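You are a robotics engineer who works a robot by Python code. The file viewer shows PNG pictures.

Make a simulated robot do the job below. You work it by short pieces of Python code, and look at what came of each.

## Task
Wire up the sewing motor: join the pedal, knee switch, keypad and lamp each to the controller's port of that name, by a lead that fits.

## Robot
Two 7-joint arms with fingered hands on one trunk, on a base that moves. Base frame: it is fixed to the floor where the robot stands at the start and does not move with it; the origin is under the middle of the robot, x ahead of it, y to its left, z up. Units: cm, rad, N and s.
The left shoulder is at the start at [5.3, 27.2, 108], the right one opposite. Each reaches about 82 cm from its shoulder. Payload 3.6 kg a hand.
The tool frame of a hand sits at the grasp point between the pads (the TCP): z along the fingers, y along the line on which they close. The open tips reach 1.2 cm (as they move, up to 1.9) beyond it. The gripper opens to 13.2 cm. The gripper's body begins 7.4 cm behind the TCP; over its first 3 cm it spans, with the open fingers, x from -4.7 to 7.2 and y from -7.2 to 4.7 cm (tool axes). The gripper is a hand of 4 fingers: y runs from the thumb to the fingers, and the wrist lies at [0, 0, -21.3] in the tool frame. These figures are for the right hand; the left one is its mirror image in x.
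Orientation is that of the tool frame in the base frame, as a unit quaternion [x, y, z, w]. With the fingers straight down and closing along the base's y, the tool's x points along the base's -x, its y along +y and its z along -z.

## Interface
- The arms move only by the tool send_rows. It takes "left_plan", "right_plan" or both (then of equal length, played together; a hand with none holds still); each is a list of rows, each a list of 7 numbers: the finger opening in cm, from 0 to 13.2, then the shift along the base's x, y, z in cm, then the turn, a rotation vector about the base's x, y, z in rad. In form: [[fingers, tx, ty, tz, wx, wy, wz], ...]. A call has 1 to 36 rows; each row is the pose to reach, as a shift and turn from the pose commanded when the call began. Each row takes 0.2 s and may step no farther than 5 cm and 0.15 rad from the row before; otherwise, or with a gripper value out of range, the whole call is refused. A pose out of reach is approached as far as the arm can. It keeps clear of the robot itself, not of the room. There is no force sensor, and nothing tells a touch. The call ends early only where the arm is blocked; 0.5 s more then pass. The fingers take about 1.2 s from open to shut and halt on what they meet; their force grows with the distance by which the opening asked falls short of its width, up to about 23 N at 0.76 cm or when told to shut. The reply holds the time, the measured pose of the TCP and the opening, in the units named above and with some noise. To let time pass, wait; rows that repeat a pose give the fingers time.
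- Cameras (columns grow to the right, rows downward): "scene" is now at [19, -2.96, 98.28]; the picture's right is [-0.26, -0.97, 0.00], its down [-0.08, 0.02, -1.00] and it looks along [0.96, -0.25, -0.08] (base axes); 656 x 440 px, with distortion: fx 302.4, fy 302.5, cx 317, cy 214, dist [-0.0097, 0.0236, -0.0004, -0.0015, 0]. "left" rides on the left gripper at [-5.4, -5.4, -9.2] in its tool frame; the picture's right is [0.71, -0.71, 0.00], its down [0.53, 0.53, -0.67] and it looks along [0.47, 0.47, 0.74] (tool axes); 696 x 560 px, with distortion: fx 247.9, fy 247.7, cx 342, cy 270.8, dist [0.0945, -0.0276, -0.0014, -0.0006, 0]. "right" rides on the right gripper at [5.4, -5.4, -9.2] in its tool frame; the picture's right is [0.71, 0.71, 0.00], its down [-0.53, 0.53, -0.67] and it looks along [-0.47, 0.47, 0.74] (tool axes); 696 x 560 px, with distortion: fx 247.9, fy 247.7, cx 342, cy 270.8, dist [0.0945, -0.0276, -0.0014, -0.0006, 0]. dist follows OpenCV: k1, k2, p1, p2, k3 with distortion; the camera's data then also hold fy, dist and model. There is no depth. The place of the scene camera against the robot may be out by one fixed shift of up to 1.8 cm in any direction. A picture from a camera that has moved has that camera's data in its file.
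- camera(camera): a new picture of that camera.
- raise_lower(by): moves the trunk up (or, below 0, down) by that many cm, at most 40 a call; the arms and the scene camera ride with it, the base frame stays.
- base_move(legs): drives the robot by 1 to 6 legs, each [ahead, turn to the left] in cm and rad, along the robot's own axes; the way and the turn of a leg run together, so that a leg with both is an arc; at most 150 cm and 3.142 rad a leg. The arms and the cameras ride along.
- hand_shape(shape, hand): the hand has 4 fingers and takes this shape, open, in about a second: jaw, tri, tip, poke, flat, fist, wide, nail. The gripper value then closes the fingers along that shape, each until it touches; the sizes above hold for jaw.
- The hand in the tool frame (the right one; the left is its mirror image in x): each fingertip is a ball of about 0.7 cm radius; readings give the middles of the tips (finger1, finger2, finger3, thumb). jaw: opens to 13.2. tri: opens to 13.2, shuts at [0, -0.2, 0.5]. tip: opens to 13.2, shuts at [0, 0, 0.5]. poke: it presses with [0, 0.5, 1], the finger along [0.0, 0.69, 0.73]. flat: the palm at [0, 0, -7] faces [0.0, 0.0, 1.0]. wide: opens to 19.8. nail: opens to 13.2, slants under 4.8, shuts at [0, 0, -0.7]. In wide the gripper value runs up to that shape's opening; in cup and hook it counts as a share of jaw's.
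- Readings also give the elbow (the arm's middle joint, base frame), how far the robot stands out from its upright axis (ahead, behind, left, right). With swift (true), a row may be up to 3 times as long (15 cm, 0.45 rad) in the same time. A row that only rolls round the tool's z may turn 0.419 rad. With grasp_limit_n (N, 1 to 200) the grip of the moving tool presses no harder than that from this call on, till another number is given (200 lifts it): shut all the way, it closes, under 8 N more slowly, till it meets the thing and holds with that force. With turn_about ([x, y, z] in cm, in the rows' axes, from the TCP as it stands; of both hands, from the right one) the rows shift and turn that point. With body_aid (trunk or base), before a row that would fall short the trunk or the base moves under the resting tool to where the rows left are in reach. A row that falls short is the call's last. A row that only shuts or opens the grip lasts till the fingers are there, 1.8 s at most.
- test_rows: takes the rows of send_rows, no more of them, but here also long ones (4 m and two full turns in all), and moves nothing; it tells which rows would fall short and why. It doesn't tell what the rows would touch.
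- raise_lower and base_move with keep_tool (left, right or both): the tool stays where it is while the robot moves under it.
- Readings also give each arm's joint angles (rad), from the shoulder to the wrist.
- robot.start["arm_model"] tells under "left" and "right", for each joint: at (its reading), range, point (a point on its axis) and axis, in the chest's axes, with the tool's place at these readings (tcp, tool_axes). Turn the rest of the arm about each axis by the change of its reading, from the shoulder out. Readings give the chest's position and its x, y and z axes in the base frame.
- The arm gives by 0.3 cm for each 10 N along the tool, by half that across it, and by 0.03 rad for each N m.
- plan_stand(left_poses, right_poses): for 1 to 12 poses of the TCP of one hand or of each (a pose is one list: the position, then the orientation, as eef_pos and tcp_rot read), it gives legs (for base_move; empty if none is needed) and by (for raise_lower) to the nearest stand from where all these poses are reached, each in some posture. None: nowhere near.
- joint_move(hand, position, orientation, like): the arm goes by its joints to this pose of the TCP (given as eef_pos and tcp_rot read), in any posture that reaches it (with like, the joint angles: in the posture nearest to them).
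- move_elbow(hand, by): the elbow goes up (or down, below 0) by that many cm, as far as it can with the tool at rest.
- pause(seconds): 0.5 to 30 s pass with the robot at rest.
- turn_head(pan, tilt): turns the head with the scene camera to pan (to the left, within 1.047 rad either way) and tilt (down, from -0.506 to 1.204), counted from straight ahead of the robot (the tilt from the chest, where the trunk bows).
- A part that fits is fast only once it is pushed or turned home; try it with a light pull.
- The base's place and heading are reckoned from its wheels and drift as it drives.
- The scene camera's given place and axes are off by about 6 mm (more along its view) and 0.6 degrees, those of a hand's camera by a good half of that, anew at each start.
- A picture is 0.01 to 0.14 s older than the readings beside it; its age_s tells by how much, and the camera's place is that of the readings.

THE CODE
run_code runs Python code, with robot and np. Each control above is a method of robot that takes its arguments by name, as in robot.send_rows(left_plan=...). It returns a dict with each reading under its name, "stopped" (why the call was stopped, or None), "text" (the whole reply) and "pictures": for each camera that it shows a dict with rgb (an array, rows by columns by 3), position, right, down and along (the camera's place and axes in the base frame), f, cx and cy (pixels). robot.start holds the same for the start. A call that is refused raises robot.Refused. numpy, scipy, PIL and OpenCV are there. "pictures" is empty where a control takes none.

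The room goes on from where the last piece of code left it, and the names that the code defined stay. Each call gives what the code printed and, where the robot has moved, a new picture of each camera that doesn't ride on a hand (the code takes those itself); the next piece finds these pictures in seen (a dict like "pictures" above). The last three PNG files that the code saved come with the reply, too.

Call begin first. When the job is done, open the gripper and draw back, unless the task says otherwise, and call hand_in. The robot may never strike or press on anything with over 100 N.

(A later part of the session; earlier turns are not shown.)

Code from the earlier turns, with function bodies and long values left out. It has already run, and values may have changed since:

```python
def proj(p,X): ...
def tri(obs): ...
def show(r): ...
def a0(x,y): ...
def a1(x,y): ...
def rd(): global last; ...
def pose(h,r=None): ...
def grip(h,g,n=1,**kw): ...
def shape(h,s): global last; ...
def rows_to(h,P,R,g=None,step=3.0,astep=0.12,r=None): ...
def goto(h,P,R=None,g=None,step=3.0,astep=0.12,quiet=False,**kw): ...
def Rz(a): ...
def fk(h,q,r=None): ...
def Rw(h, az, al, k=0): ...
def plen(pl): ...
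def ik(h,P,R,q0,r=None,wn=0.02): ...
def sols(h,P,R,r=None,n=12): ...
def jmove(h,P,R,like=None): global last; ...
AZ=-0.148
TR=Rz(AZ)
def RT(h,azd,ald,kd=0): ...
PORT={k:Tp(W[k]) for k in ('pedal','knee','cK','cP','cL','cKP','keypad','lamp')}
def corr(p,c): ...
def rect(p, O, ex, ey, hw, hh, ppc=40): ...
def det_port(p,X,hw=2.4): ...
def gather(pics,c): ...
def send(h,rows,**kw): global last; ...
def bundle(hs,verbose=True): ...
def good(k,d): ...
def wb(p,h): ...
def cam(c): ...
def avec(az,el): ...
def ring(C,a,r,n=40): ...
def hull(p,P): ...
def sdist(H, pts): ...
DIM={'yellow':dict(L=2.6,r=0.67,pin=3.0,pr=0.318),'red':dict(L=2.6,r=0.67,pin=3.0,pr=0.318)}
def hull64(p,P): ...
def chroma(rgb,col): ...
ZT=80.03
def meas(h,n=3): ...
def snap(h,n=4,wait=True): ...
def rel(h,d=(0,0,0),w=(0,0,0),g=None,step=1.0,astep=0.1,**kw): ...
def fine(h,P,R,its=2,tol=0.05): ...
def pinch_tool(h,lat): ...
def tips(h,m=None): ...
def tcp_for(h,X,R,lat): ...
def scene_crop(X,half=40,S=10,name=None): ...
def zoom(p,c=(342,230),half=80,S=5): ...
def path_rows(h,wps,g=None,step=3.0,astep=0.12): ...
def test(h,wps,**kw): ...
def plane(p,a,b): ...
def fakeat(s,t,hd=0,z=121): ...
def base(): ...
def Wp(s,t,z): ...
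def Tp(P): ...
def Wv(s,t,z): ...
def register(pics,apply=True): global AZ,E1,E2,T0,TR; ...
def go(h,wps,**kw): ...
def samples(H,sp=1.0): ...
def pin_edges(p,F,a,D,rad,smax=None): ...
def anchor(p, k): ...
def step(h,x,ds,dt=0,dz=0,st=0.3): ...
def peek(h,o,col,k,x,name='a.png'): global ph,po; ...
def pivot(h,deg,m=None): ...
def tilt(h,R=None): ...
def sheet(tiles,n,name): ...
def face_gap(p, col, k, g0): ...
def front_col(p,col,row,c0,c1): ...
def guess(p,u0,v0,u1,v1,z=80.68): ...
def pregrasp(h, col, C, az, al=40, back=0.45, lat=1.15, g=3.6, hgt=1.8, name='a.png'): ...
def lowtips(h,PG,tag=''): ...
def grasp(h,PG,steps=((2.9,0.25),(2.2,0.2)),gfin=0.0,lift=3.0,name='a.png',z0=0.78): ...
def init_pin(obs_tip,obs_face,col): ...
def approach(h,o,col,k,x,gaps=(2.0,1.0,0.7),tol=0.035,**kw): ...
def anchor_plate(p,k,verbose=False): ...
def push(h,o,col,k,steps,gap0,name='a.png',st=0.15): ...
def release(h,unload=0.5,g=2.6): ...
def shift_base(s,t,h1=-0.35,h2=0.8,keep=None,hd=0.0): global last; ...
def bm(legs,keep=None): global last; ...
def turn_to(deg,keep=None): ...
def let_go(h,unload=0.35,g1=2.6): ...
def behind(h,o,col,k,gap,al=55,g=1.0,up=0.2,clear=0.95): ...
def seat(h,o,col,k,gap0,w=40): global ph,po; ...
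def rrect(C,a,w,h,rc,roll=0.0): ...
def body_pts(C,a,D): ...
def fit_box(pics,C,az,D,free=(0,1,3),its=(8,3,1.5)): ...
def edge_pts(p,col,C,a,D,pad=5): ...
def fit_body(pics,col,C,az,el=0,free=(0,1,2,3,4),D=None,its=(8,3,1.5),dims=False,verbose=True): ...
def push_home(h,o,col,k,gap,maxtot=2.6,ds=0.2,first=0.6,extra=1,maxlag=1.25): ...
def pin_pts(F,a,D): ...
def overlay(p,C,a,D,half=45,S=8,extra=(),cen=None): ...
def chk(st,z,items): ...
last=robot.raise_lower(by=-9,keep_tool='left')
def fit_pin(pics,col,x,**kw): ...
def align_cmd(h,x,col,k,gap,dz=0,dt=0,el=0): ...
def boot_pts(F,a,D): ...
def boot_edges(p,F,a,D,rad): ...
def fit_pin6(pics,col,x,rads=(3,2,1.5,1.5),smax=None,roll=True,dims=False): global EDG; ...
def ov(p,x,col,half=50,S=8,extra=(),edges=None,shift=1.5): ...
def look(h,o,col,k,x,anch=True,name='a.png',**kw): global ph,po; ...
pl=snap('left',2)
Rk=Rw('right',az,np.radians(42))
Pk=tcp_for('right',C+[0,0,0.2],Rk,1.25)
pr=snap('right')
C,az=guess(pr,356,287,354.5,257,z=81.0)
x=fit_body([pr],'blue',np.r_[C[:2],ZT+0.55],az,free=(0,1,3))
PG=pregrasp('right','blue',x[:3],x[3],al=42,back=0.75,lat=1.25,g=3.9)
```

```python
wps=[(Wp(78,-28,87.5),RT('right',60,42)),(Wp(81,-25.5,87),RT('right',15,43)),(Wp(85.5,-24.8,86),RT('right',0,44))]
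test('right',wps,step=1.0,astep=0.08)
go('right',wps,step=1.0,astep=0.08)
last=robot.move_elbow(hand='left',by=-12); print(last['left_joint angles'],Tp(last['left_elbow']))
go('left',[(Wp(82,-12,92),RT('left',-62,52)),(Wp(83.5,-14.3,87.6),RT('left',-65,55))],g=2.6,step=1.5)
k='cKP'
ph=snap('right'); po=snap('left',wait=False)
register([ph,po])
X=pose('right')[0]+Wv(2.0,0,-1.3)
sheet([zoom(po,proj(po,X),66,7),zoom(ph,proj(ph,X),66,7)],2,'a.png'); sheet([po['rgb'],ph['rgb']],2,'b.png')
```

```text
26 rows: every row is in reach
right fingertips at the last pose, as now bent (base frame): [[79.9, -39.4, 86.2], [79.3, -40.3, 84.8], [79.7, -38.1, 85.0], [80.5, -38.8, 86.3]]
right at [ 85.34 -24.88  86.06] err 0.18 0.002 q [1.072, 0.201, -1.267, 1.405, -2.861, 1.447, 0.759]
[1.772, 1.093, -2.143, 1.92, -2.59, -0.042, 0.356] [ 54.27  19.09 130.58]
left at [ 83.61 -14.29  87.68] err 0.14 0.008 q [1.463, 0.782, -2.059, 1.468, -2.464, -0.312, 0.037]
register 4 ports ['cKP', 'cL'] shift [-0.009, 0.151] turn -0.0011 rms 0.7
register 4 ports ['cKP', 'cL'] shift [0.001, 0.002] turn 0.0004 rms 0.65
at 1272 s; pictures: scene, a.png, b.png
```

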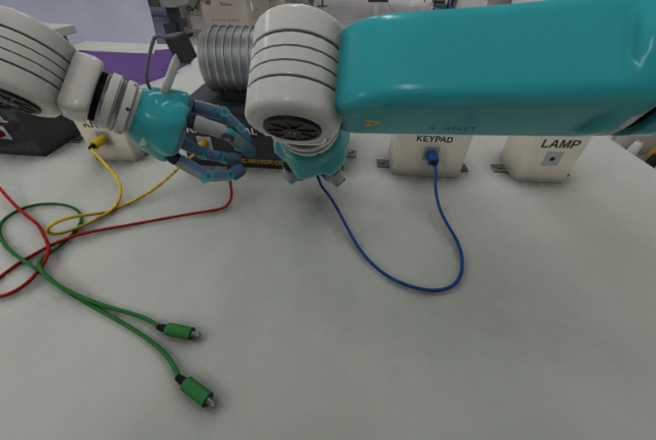

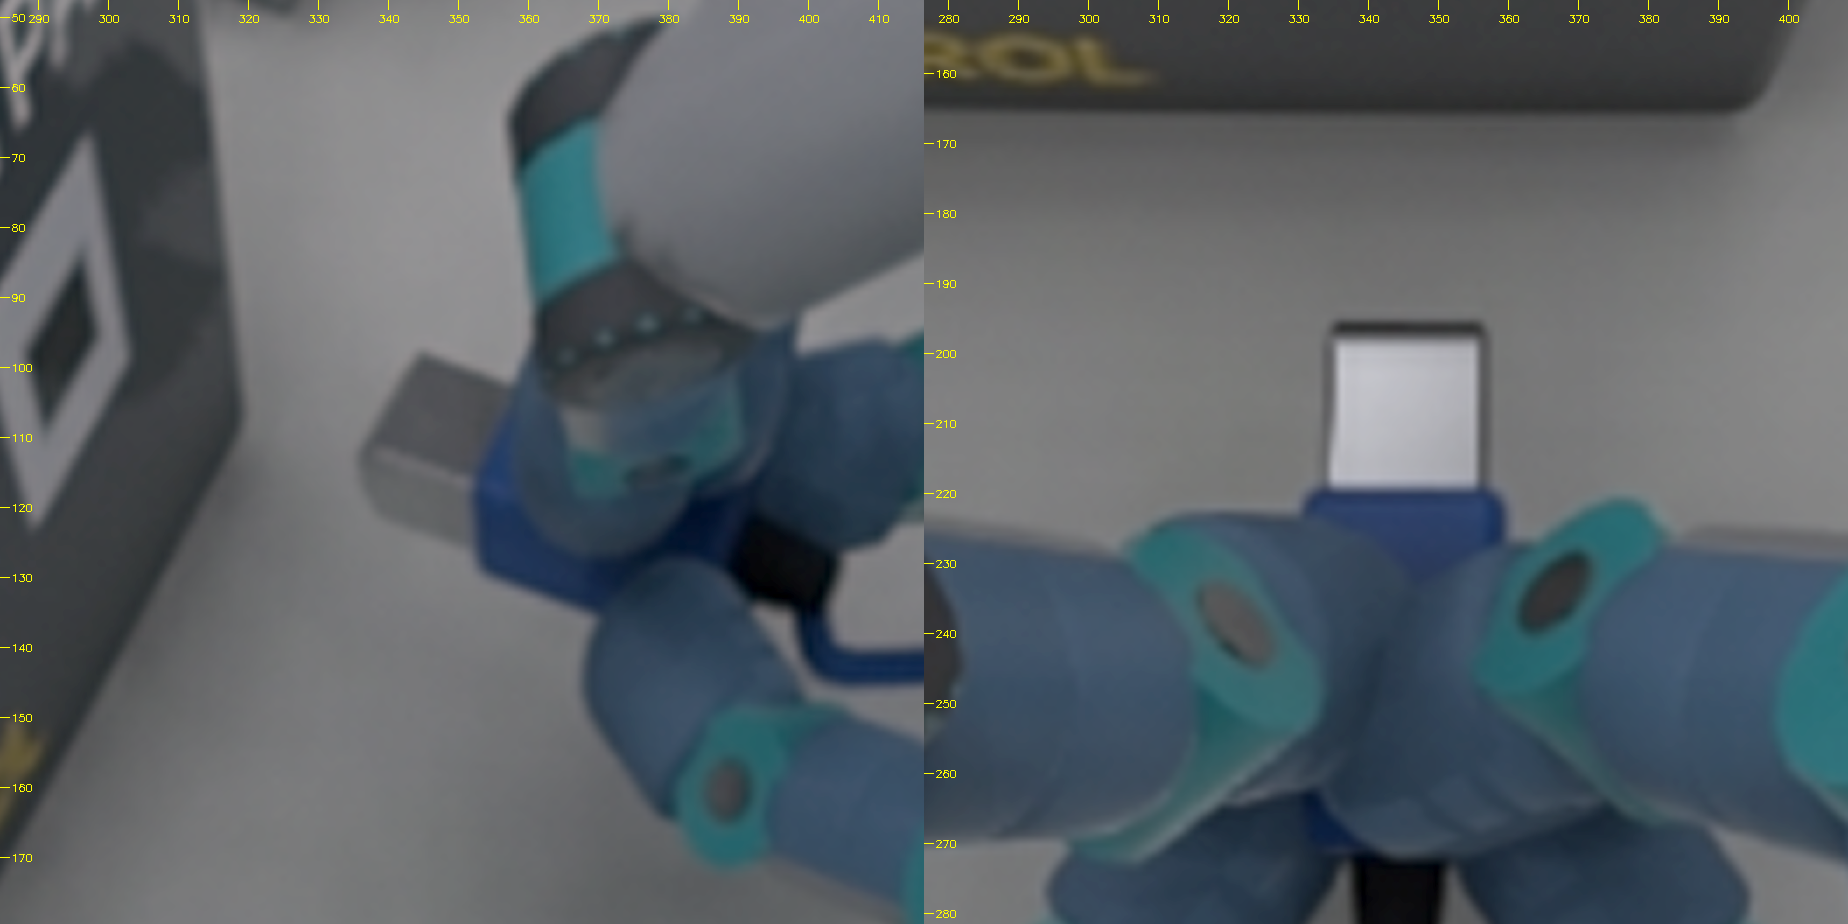

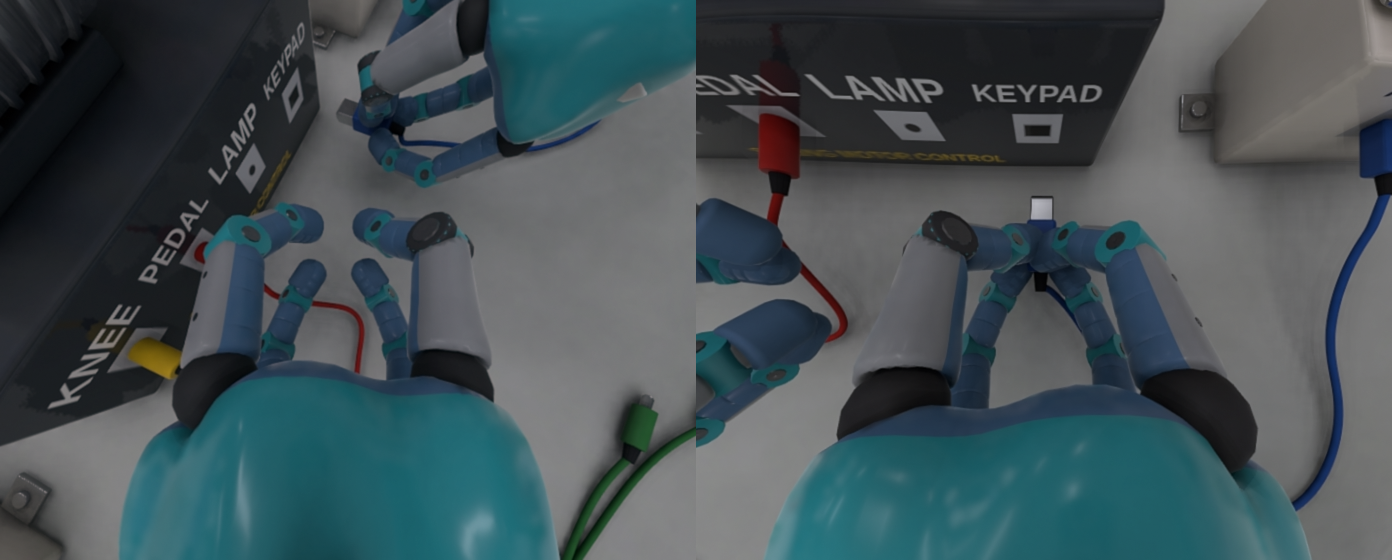

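```python
last=robot.move_elbow(hand='right',by=9); print(last['right_joint angles'],Tp(last['right_elbow']))
ph=anchor_plate(snap('right'),k,True); po=anchor_plate(snap('left',wait=False),k,True)
Xt,e=tri([(po,336.5,112),(ph,335,197)]); print(Tp(Xt),e)
x=np.r_[Xt+Wv(-1.25,-0.55,-0.38),AZ,0]
x=fit_pin([po,ph],'blue',x,rads=(4,3,2,1.5,1.5),roll=False)
x=fit_pin([po,ph],'blue',x,rads=(1.5,1.5),roll=True); print(np.degrees(DIM['blue']['roll']))
sheet([ov(p_,x,'blue',edges=e,half=53,S=9,shift=-1.1) for p_,e in zip((po,ph),EDG)],2,'a.png')
print(tips('right'))
```

```text
[1.391, 0.237, -1.669, 1.41, -2.539, 1.29, 1.094] [ 68.03 -51.19 113.41]
  plate anchor [-0.05  0.05] 150 0.24
  plate anchor [ 0.05 -0.07] 124 0.02
[ 88.34 -24.45  85.  ] [array([0.1, 0.1]), array([-0. , -0.2])]
pin: face [87.099, -25.003, 84.759] tip [88.394, -25.039, 84.651] az -1.59 el -4.75 roll 0.0 med 0.15 [53, 64] [81, 72] [7, 23]
pin: face [87.105, -25.019, 84.741] tip [88.399, -25.061, 84.628] az -1.88 el -5.02 roll 3.3 med 0.14 [53, 59] [81, 72] [6, 22]
3.2615830015526934
[[ 85.37 -25.08  86.31]
 [ 84.9  -26.03  84.89]
 [ 84.89 -23.79  84.99]
 [ 85.79 -24.43  86.3 ]]
at 1282 s; pictures: scene, a.png
```

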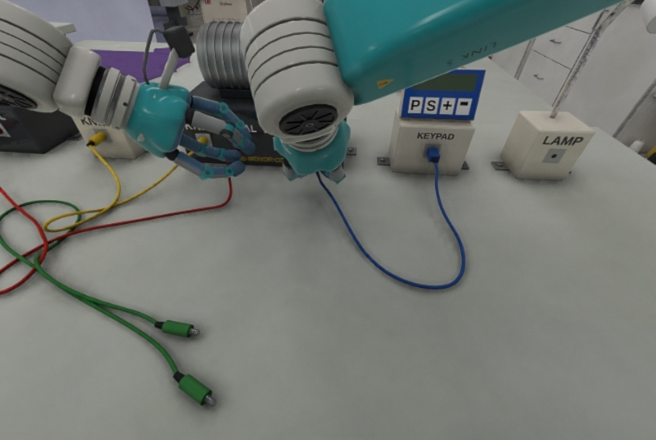

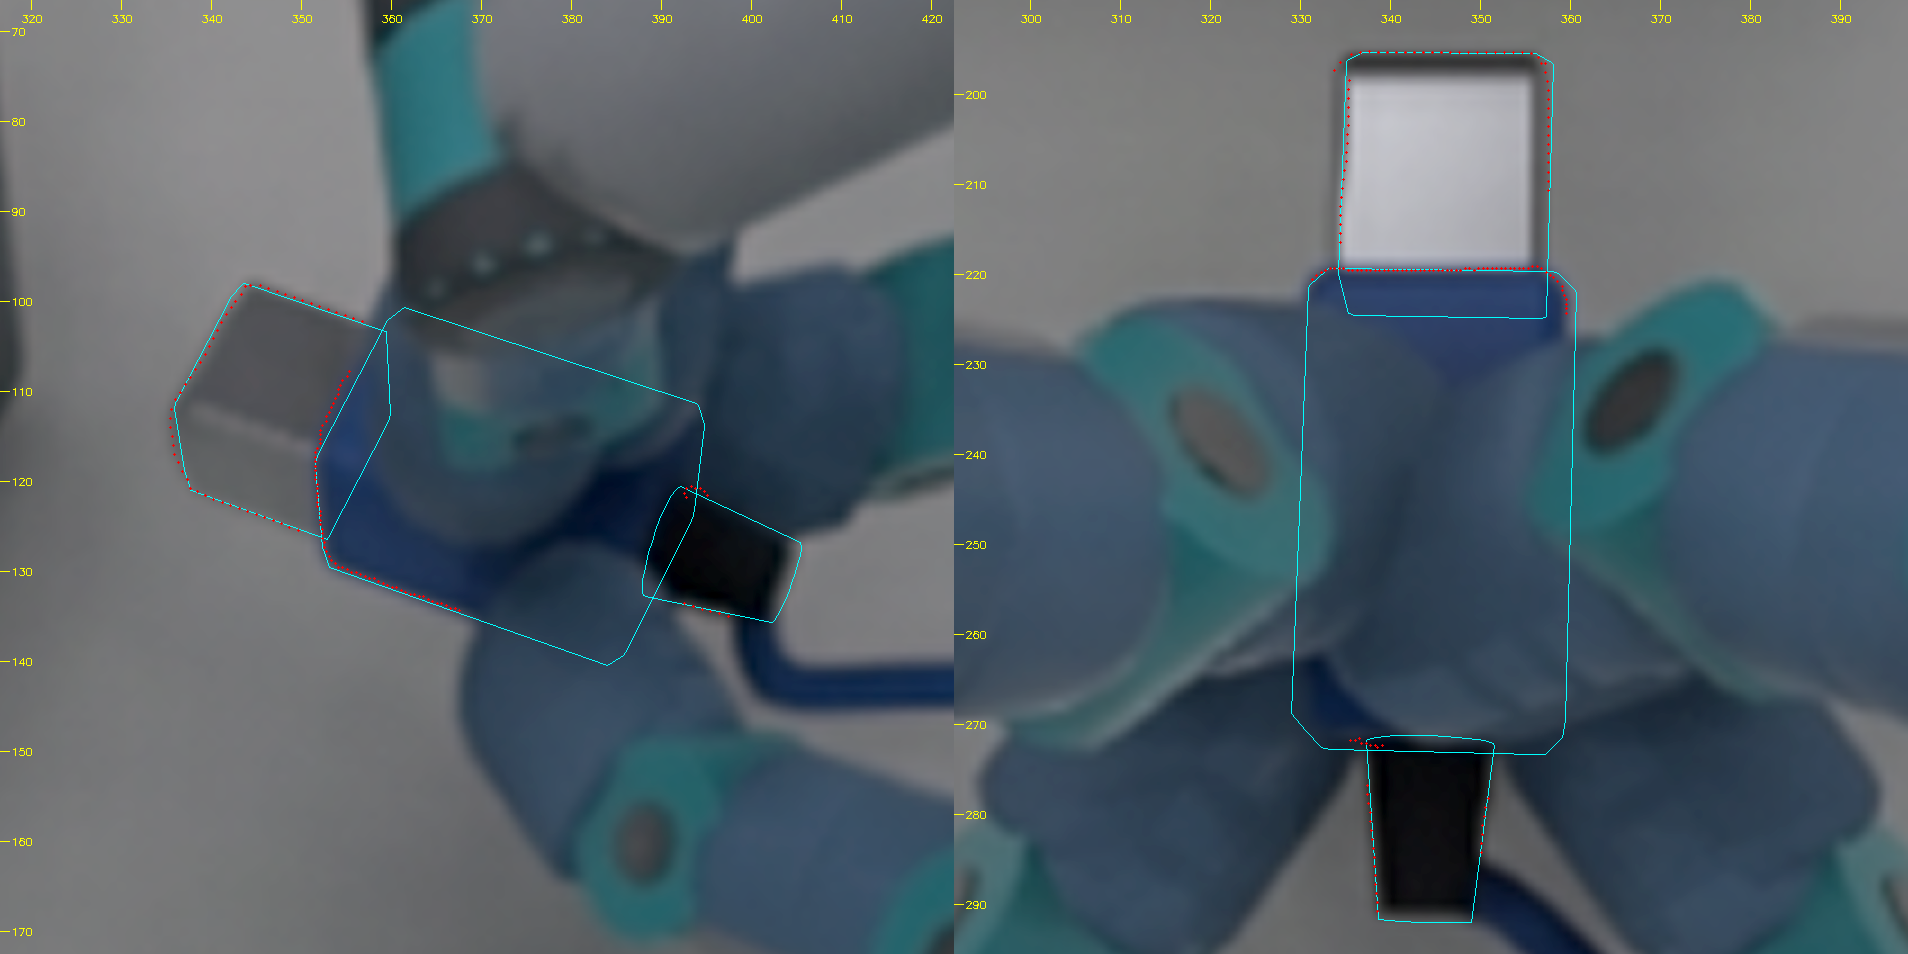

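```python
DIM['blue']['roll']=0.0
x=fit_pin([po,ph],'blue',x,rads=(1.5,1.5),roll=False); x[3]+=0.006; x[:3]+=Wv(0,0.03,0)
d,w,xn=align_cmd('right',x,'blue',k,1.7); print(TR.inv().apply(d),w); rel('right',d,w,step=0.6,astep=0.04)
x=look('right','left','blue',k,xn,anch='plate',rads=(4,3,2,1.5,1.5),roll=False,name='b.png'); print(tilt('right'))
tip=Tp(x[:3]+avec(*x[3:5])*1.3)-PORT[k]
xn=step('right',x,-0.9-tip[0],-tip[1]-0.02,-tip[2])
x=look('right','left','blue',k,xn,anch='plate',rads=(3,2,1.5,1.5),roll=False)
```

```text
pin: face [87.099, -25.003, 84.759] tip [88.394, -25.039, 84.651] az -1.59 el -4.76 roll 0.0 med 0.15 [53, 64] [81, 72] [7, 23]
[ 1.81  0.18 -0.46] [-0.01 -0.08  0.02]
  plate anchor [ 0.05 -0.07] 123 0.01
  plate anchor [-0.05 -0.09] 142 0.09
pin: face [89.058, -24.799, 84.54] tip [90.358, -24.812, 84.538] az -0.57 el -0.09 roll 0.0 med 0.14 [47, 60] [65, 68] [8, 4]
  tip - port [-1.652, -0.054, 0.098]
48.64212285914405
  plate anchor [ 0.05 -0.07] 123 0.02
  plate anchor [-0.15  0.07] 141 0.14
pin: face [89.745, -24.639, 84.498] tip [91.041, -24.711, 84.43] az -3.17 el -3.0 roll 0.0 med 0.2 [32, 60] [59, 62] [8, 0]
  tip - port [-0.969, 0.046, -0.01]
at 1295 s; pictures: scene, b.png, a.png
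```

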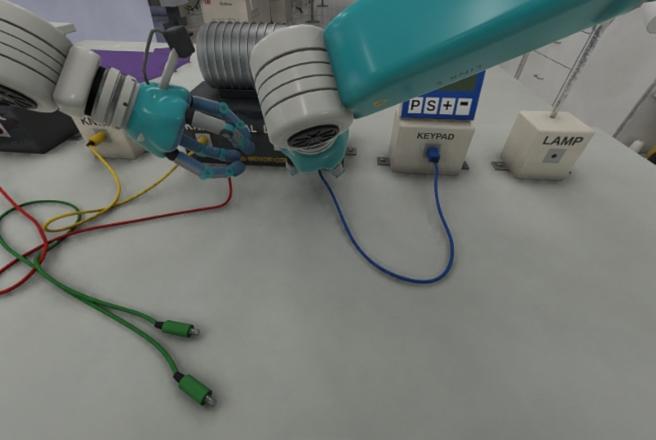

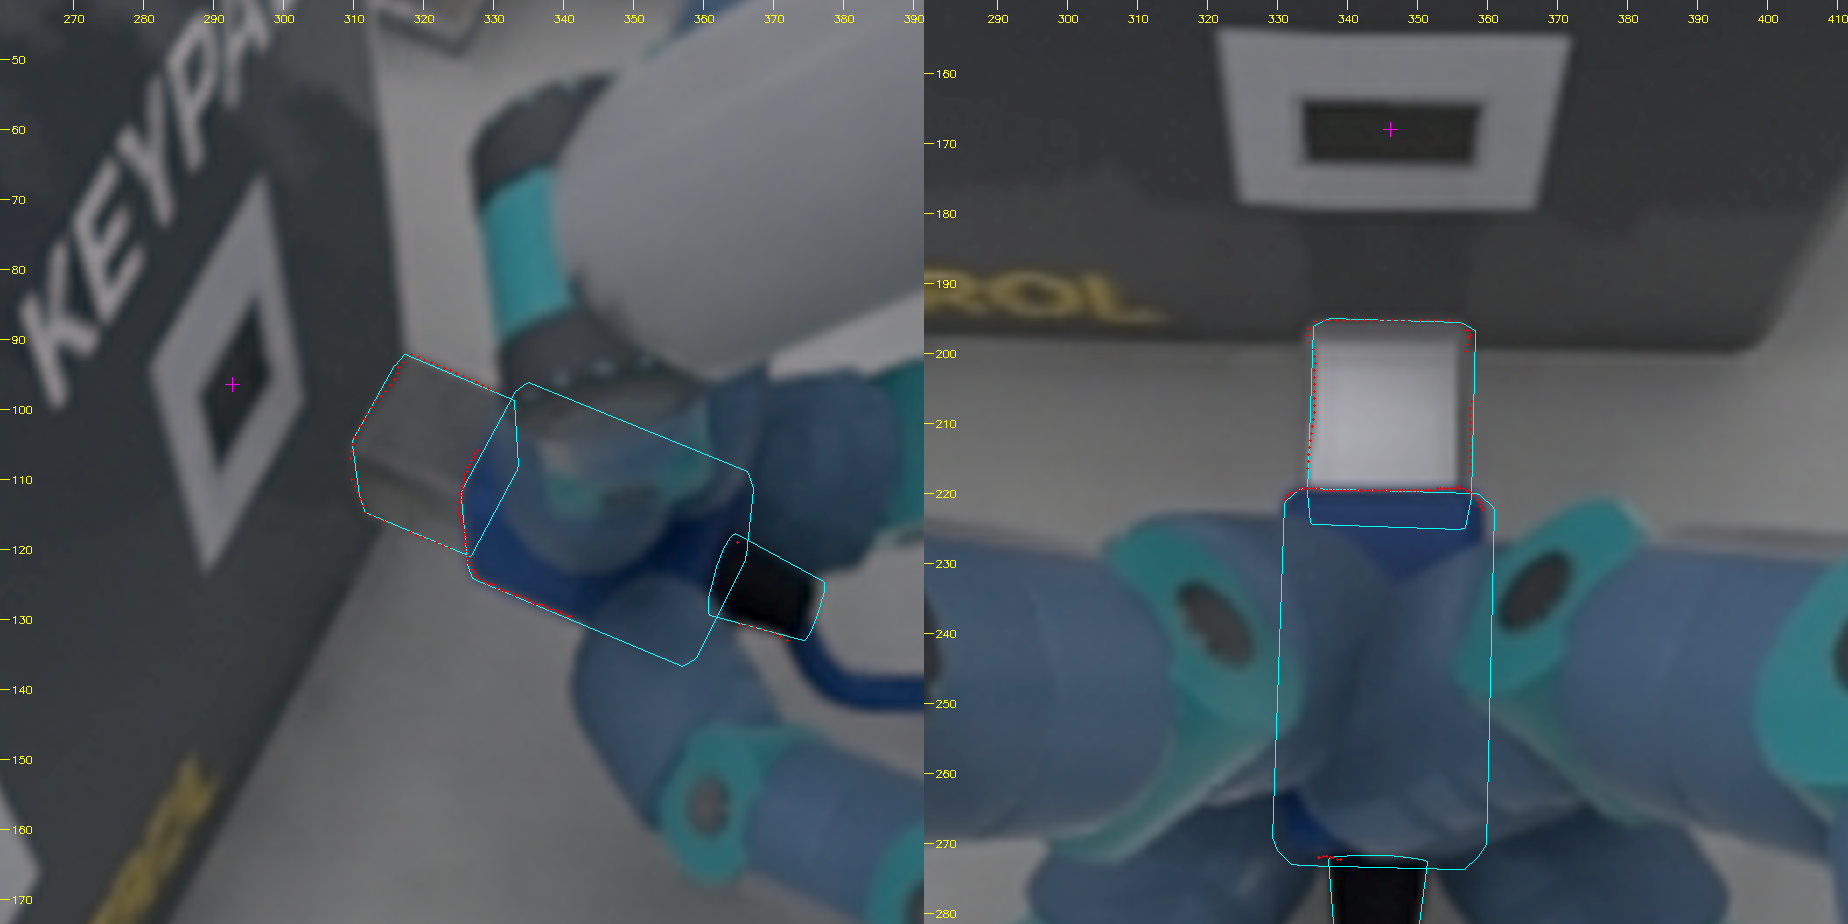

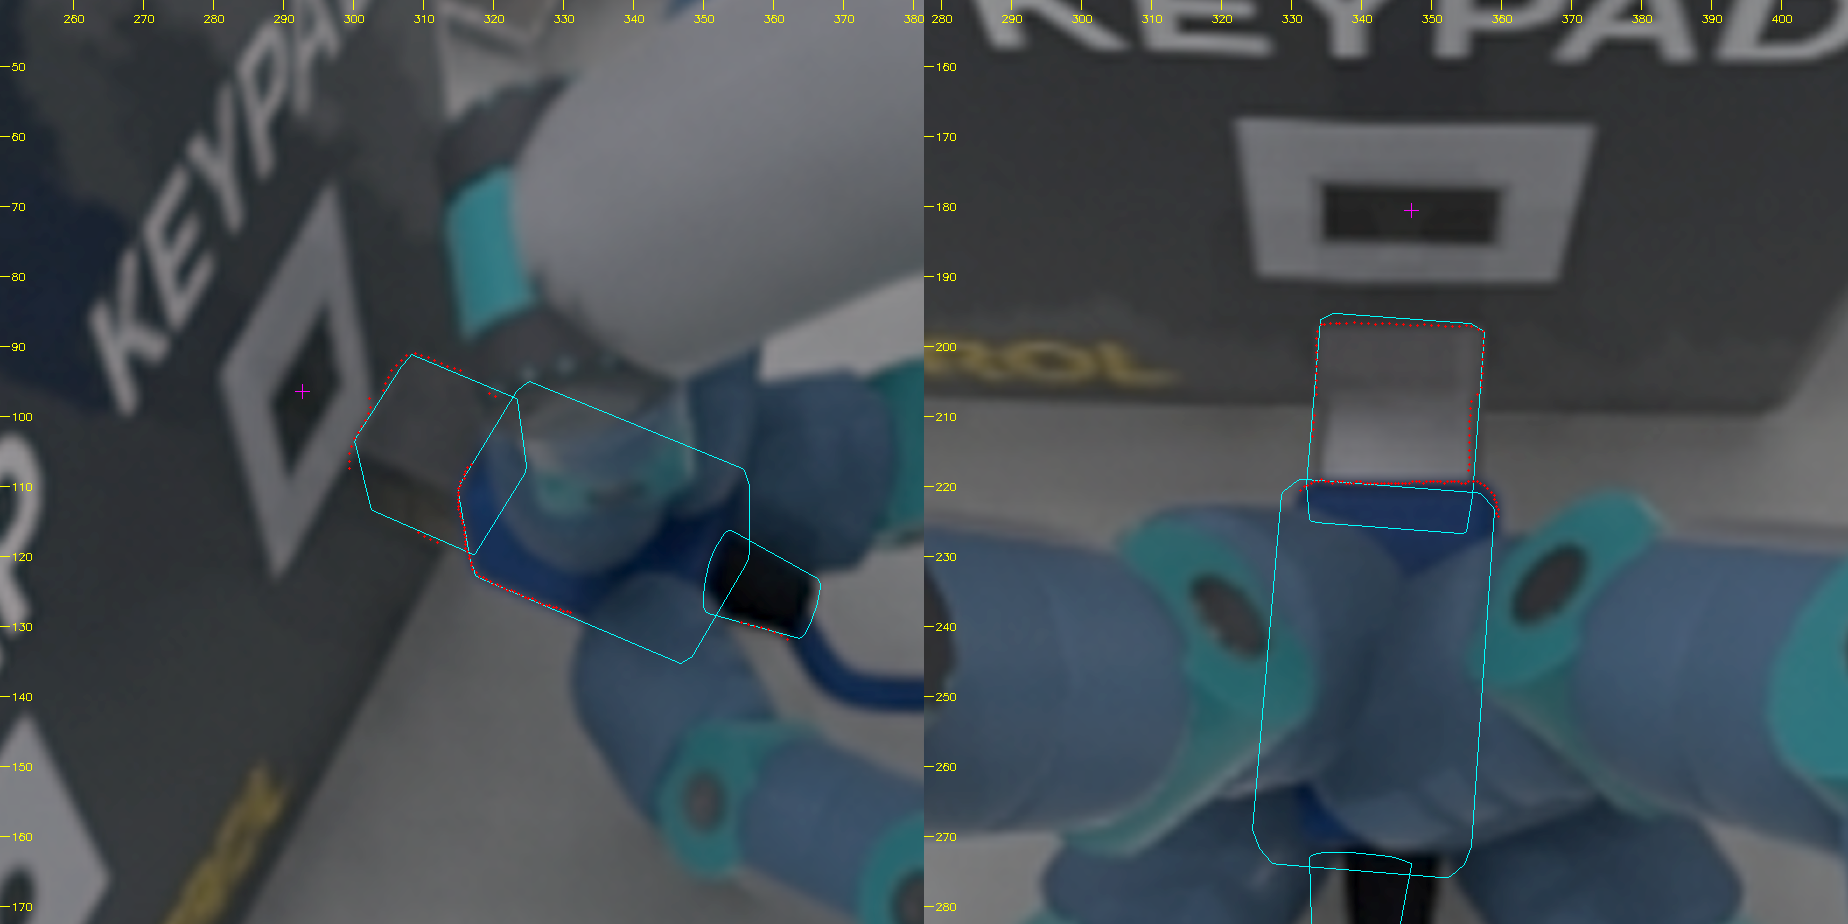

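```python
rel('right',Wv(0.3,-0.06,0),step=0.15)
gap=push('right','left','blue',k,[0.4,0.35,0.3],1.95)
```

```text
sent 0.4 hand [ 0.44 -0.1   0.01] gap 1.48 tilt deg [0.3 0.8]
sent 0.75 hand [ 0.77 -0.   -0.05] gap 1.11 tilt deg [-0.6  1.6]
sent 1.05 hand [ 0.85  0.14 -0.11] gap 1.01 tilt deg [-1.4  2.4]
at 1313 s; pictures: scene, a.png
```

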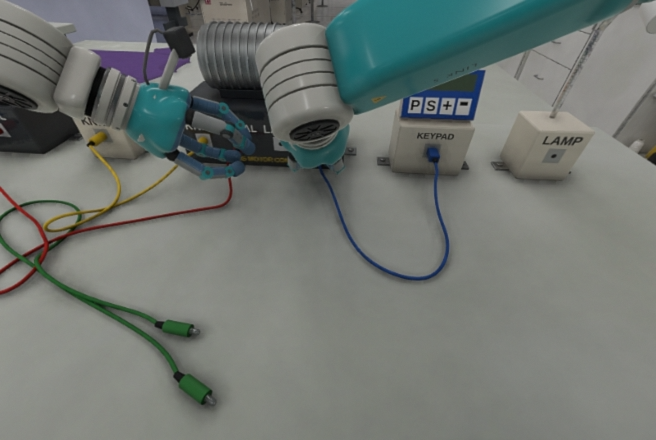

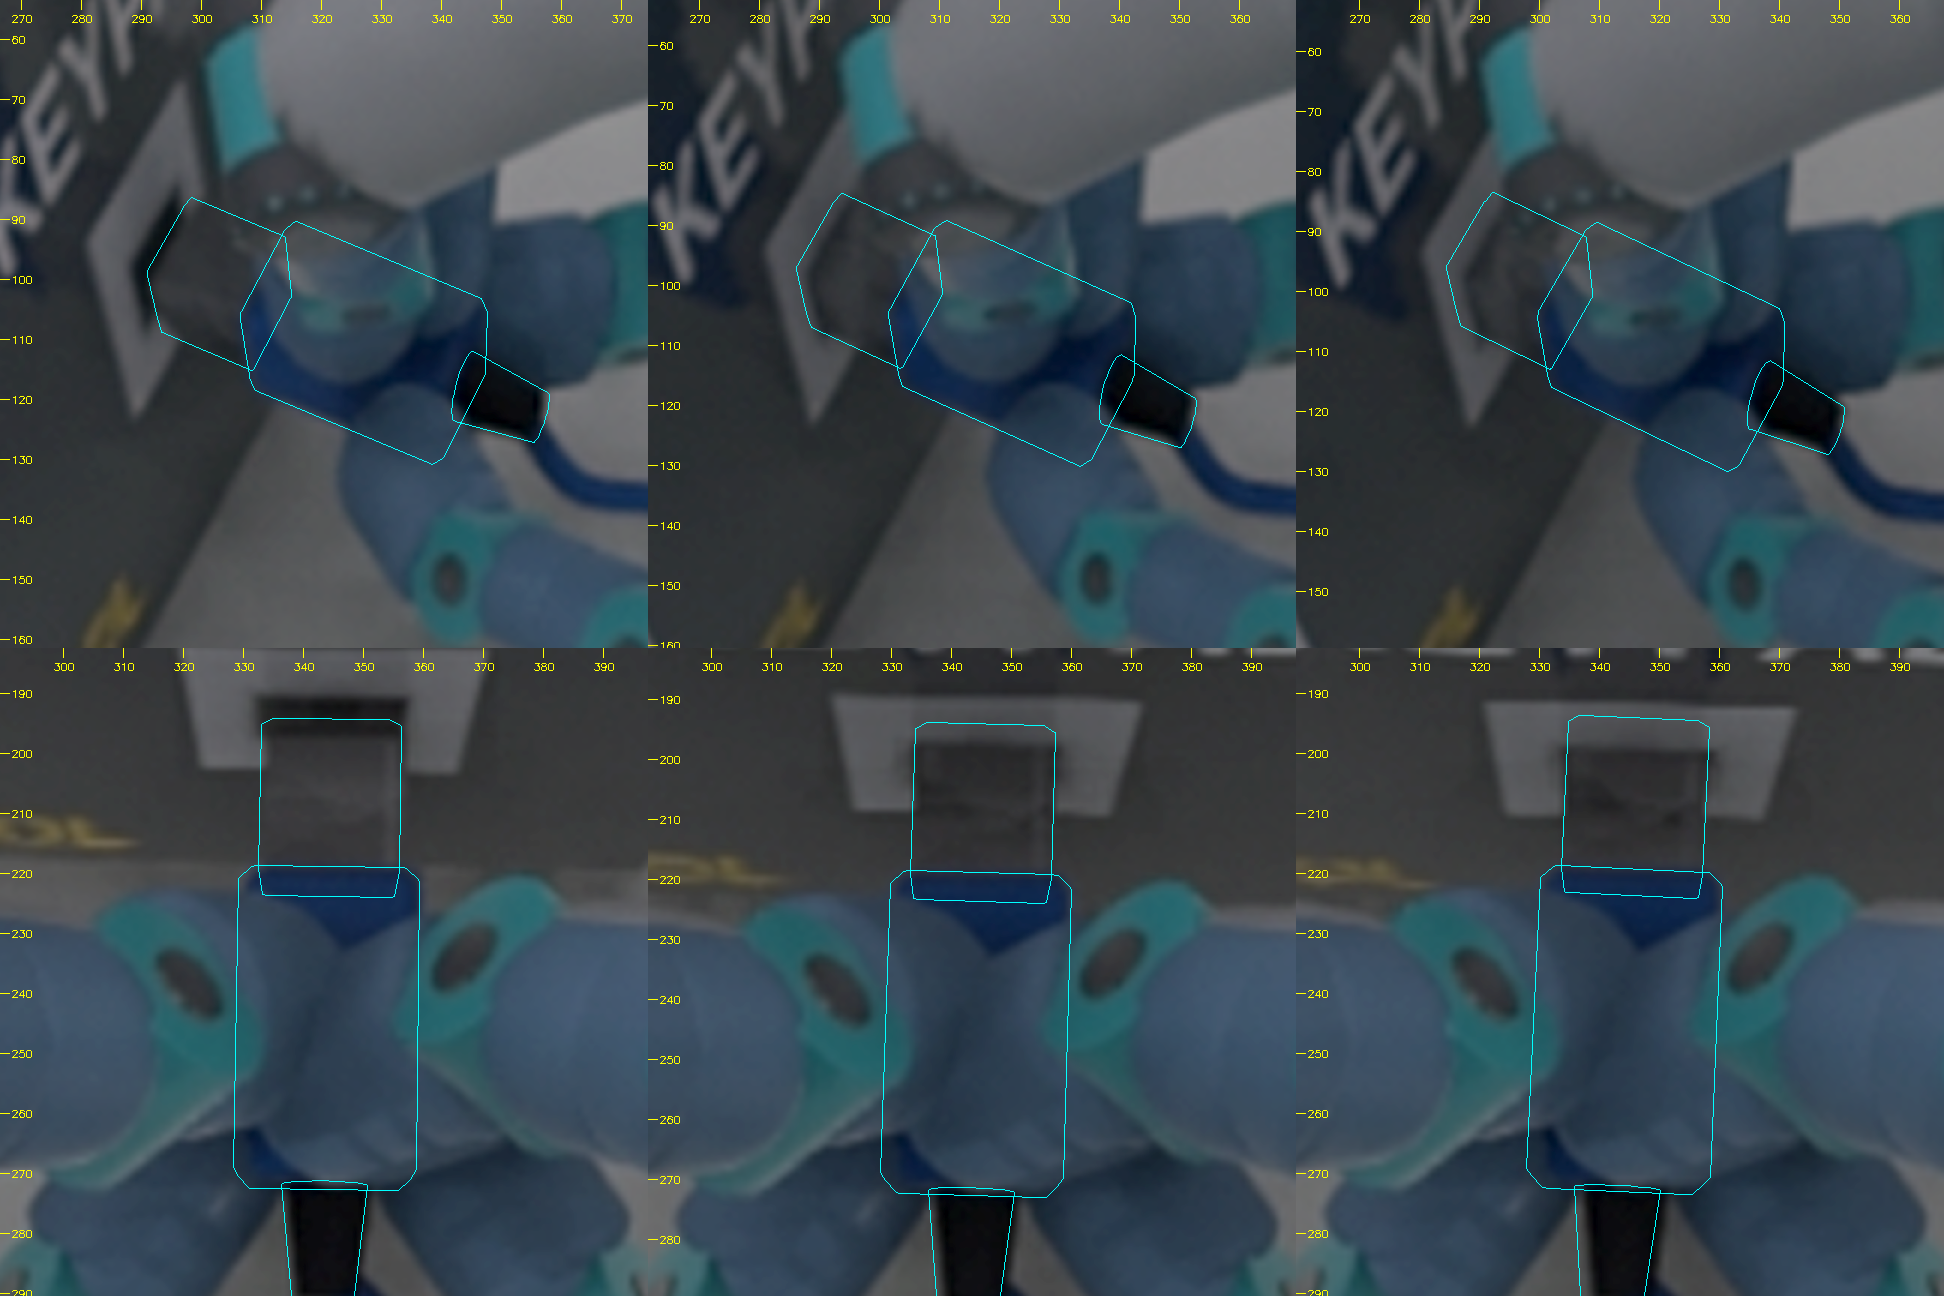

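```python
ims=[]; tot=0; g0=gap
for d in ((0.1,-0.07,0.1),(0.2,-0.04,0.05),(0.2,-0.05,0.05),(0.2,-0.05,0.05)):
    rel('right',Wv(*d),step=0.12); tot+=d[0]
    y,im=seat('right','left','blue',k,max(gap-0.1,0)); gap=y[0]; ims.append(im); print(round(tot,2),'gap',round(gap,2),np.degrees(y[1:]).round(1),Tp(meas('right',1)[0]))
sheet([im[j] for j in range(2) for im in ims[-3:]],3,'a.png')
```

```text
0.1 gap 0.99 [-0.9  1.7] [ 89.18 -24.77  85.4 ]
0.3 gap 0.88 [-0.3  1.1] [ 89.33 -24.82  85.54]
0.5 gap 0.65 [0.4 0.8] [ 89.58 -24.85  85.47]
0.7 gap 0.6 [ 0.7 -0.3] [ 89.59 -24.77  85.46]
at 1332 s; pictures: scene, a.png
```

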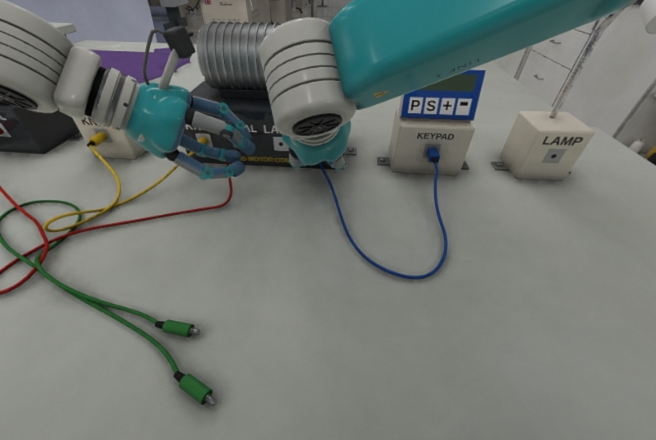

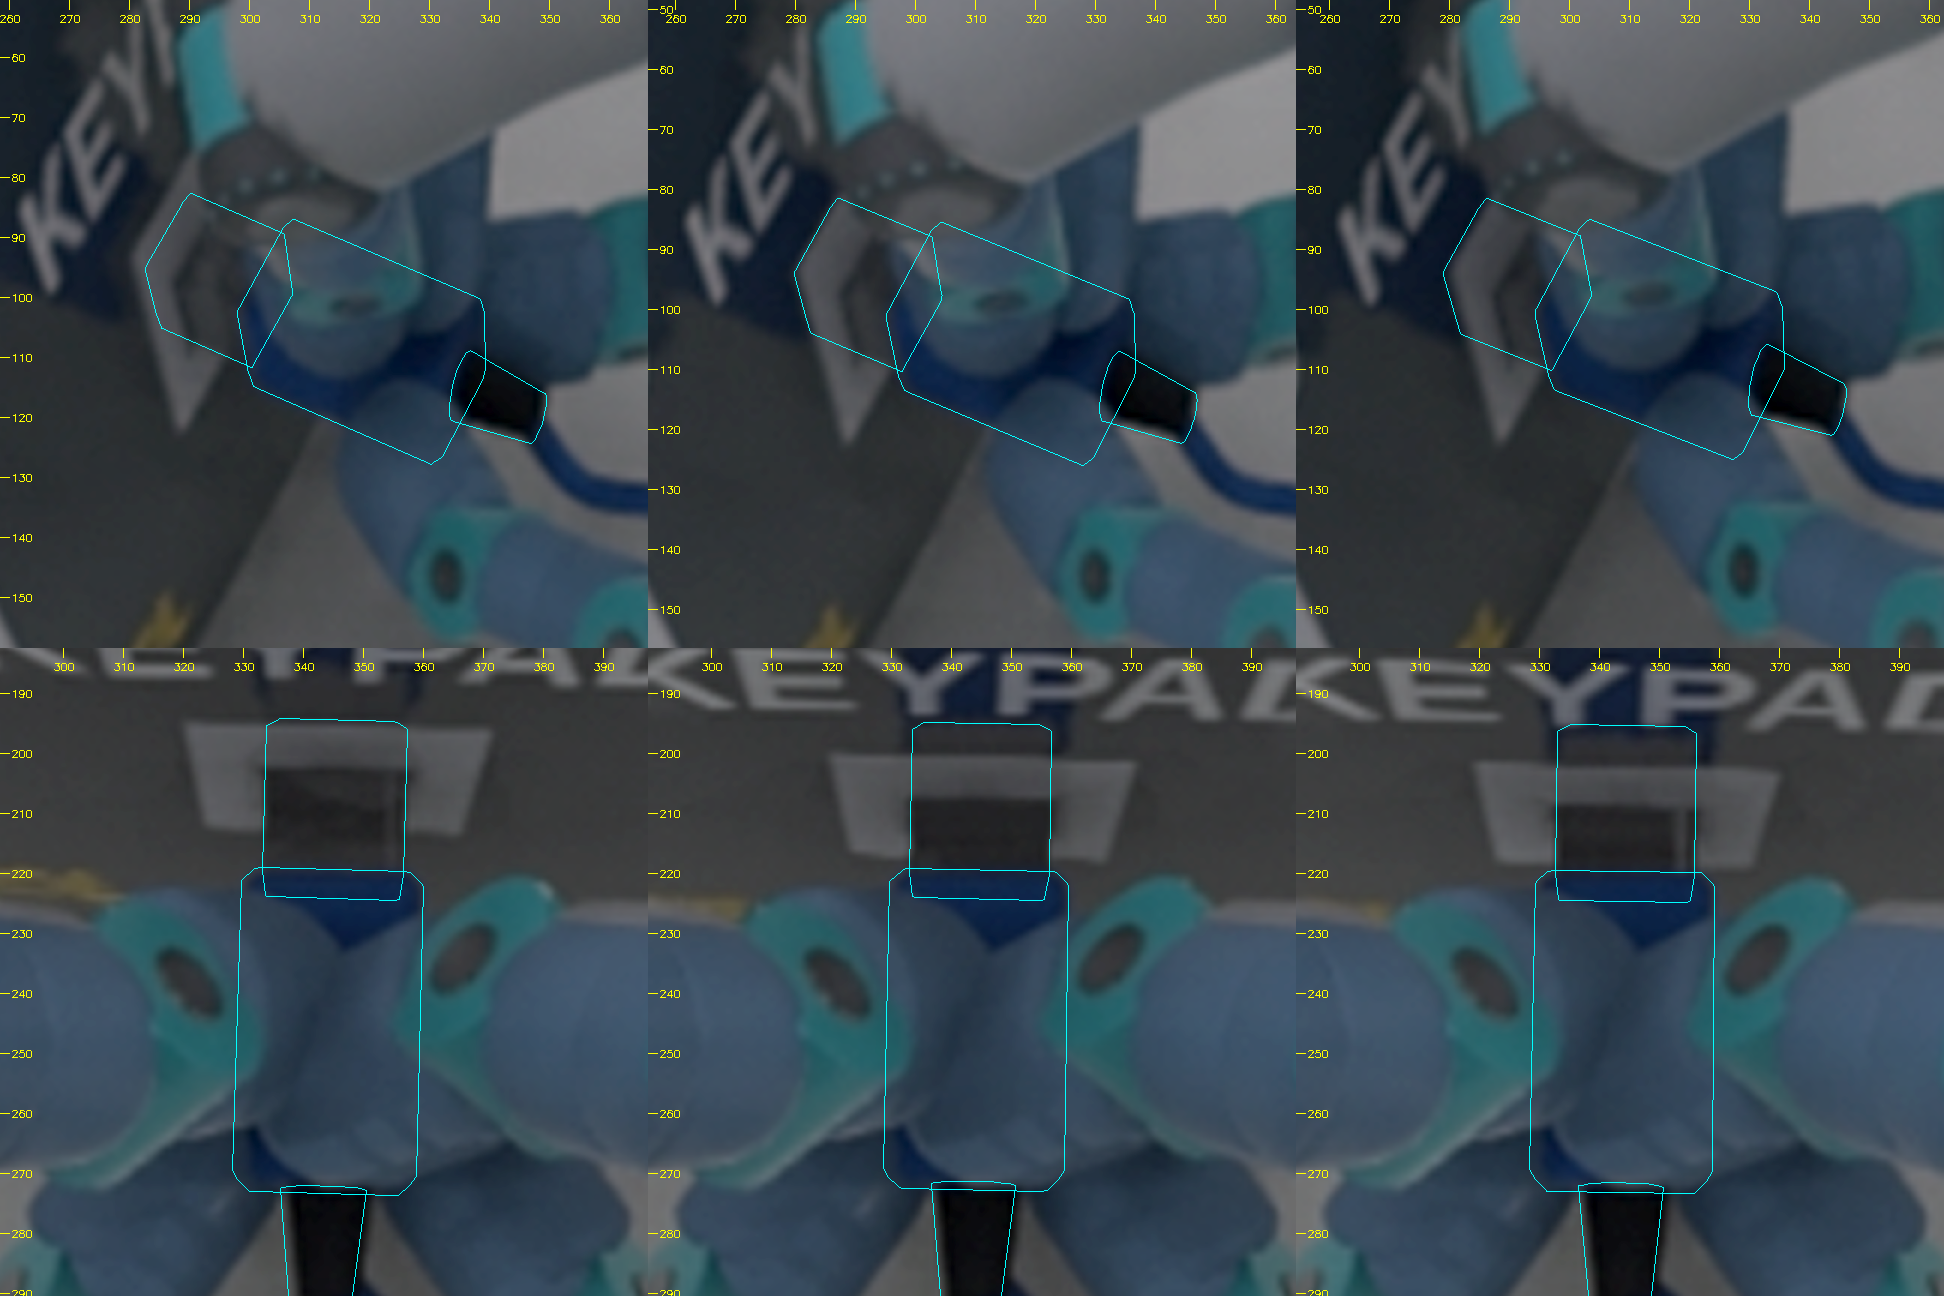

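```python
ims=[]
for d in ((0.2,0.0,0.02),(0.2,-0.02,0.03),(0.15,-0.02,0.03)):
    rel('right',Wv(*d),step=0.12); tot+=d[0]
    y,im=seat('right','left','blue',k,max(gap-0.1,0)); gap=y[0]; ims.append(im); print(round(tot,2),'gap',round(gap,2),np.degrees(y[1:]).round(1),Tp(meas('right',1)[0]))
    if gap<0.08: break
sheet([im[j] for j in range(2) for im in ims[-3:]],len(ims[-3:]),'a.png')
```

```text
0.9 gap 0.53 [0.4 0.3] [ 89.69 -24.75  85.53]
1.1 gap 0.48 [0.5 0.4] [ 89.77 -24.91  85.57]
1.25 gap 0.42 [0.2 0.6] [ 89.87 -24.84  85.53]
at 1347 s; pictures: scene, a.png
```

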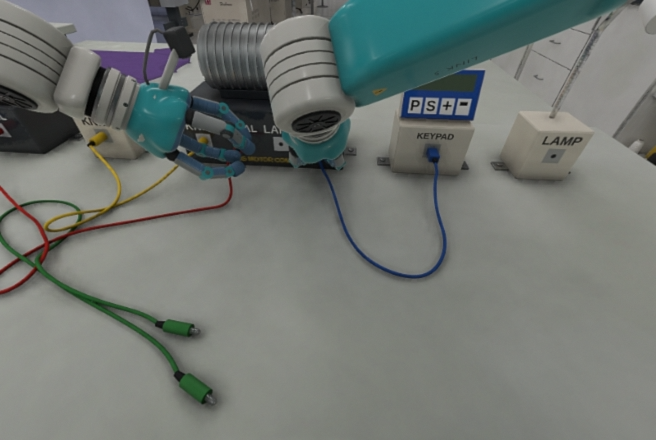

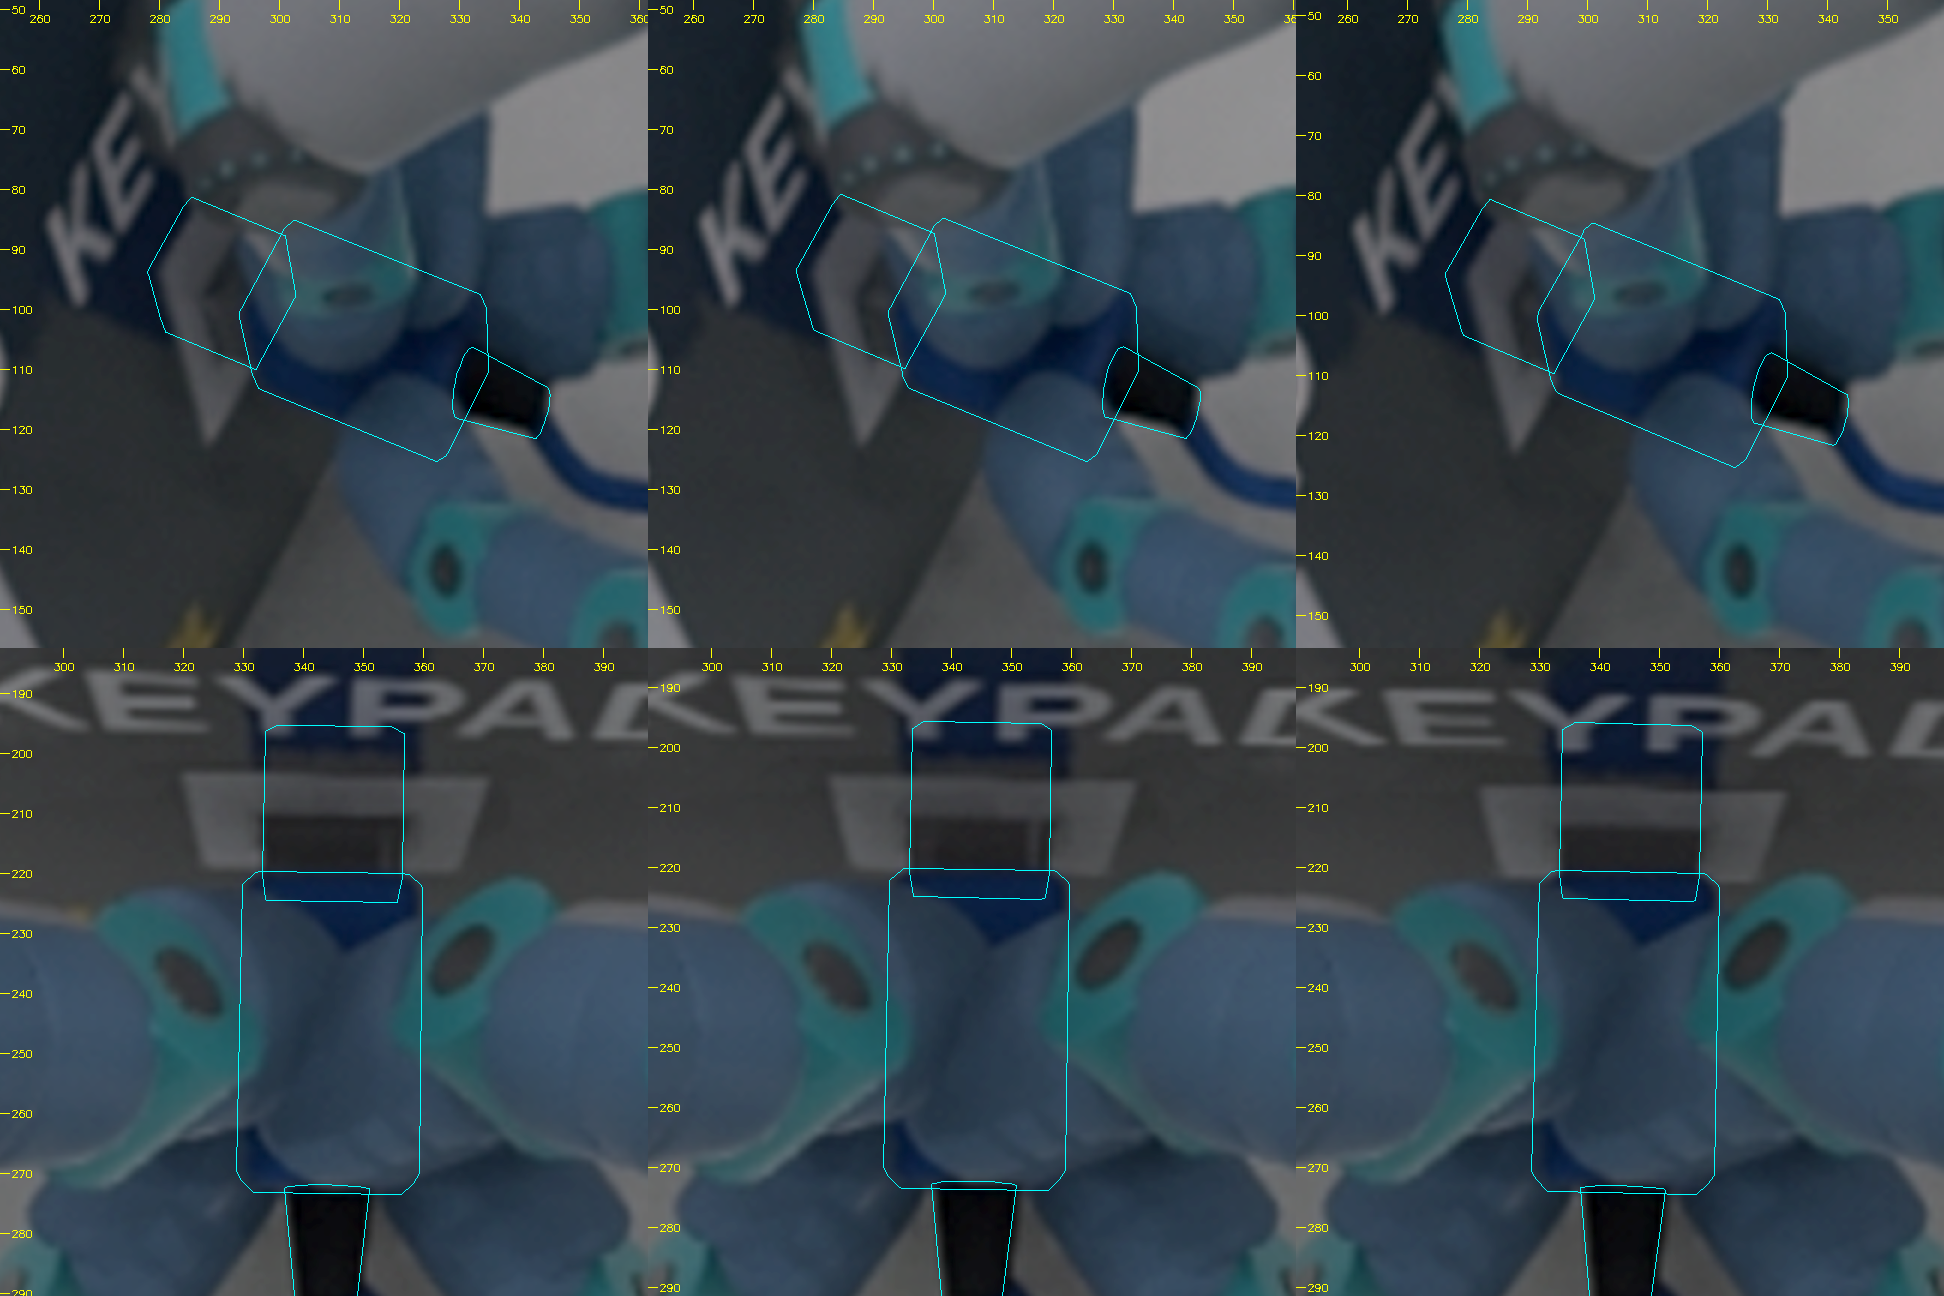

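```python
ims=[]
for d in ((0.12,-0.02,0.06),(0.1,0.05,-0.02),(0.1,-0.07,0.04)):
    rel('right',Wv(*d),step=0.12); tot+=d[0]
    y,im=seat('right','left','blue',k,max(gap-0.2,0)); gap=y[0]; ims.append(im); print(round(tot,2),'gap',round(gap,2),np.degrees(y[1:]).round(1),Tp(meas('right',1)[0]))
    if gap<0.06: break
sheet([im[j] for j in range(2) for im in ims[-3:]],len(ims[-3:]),'a.png')
```

```text
1.37 gap 0.25 [ 0.2 -0. ] [ 90.04 -24.79  85.56]
1.47 gap 0.0 [ 0.6 -0.1] [ 90.26 -24.77  85.59]
at 1358 s; pictures: scene, a.png
```

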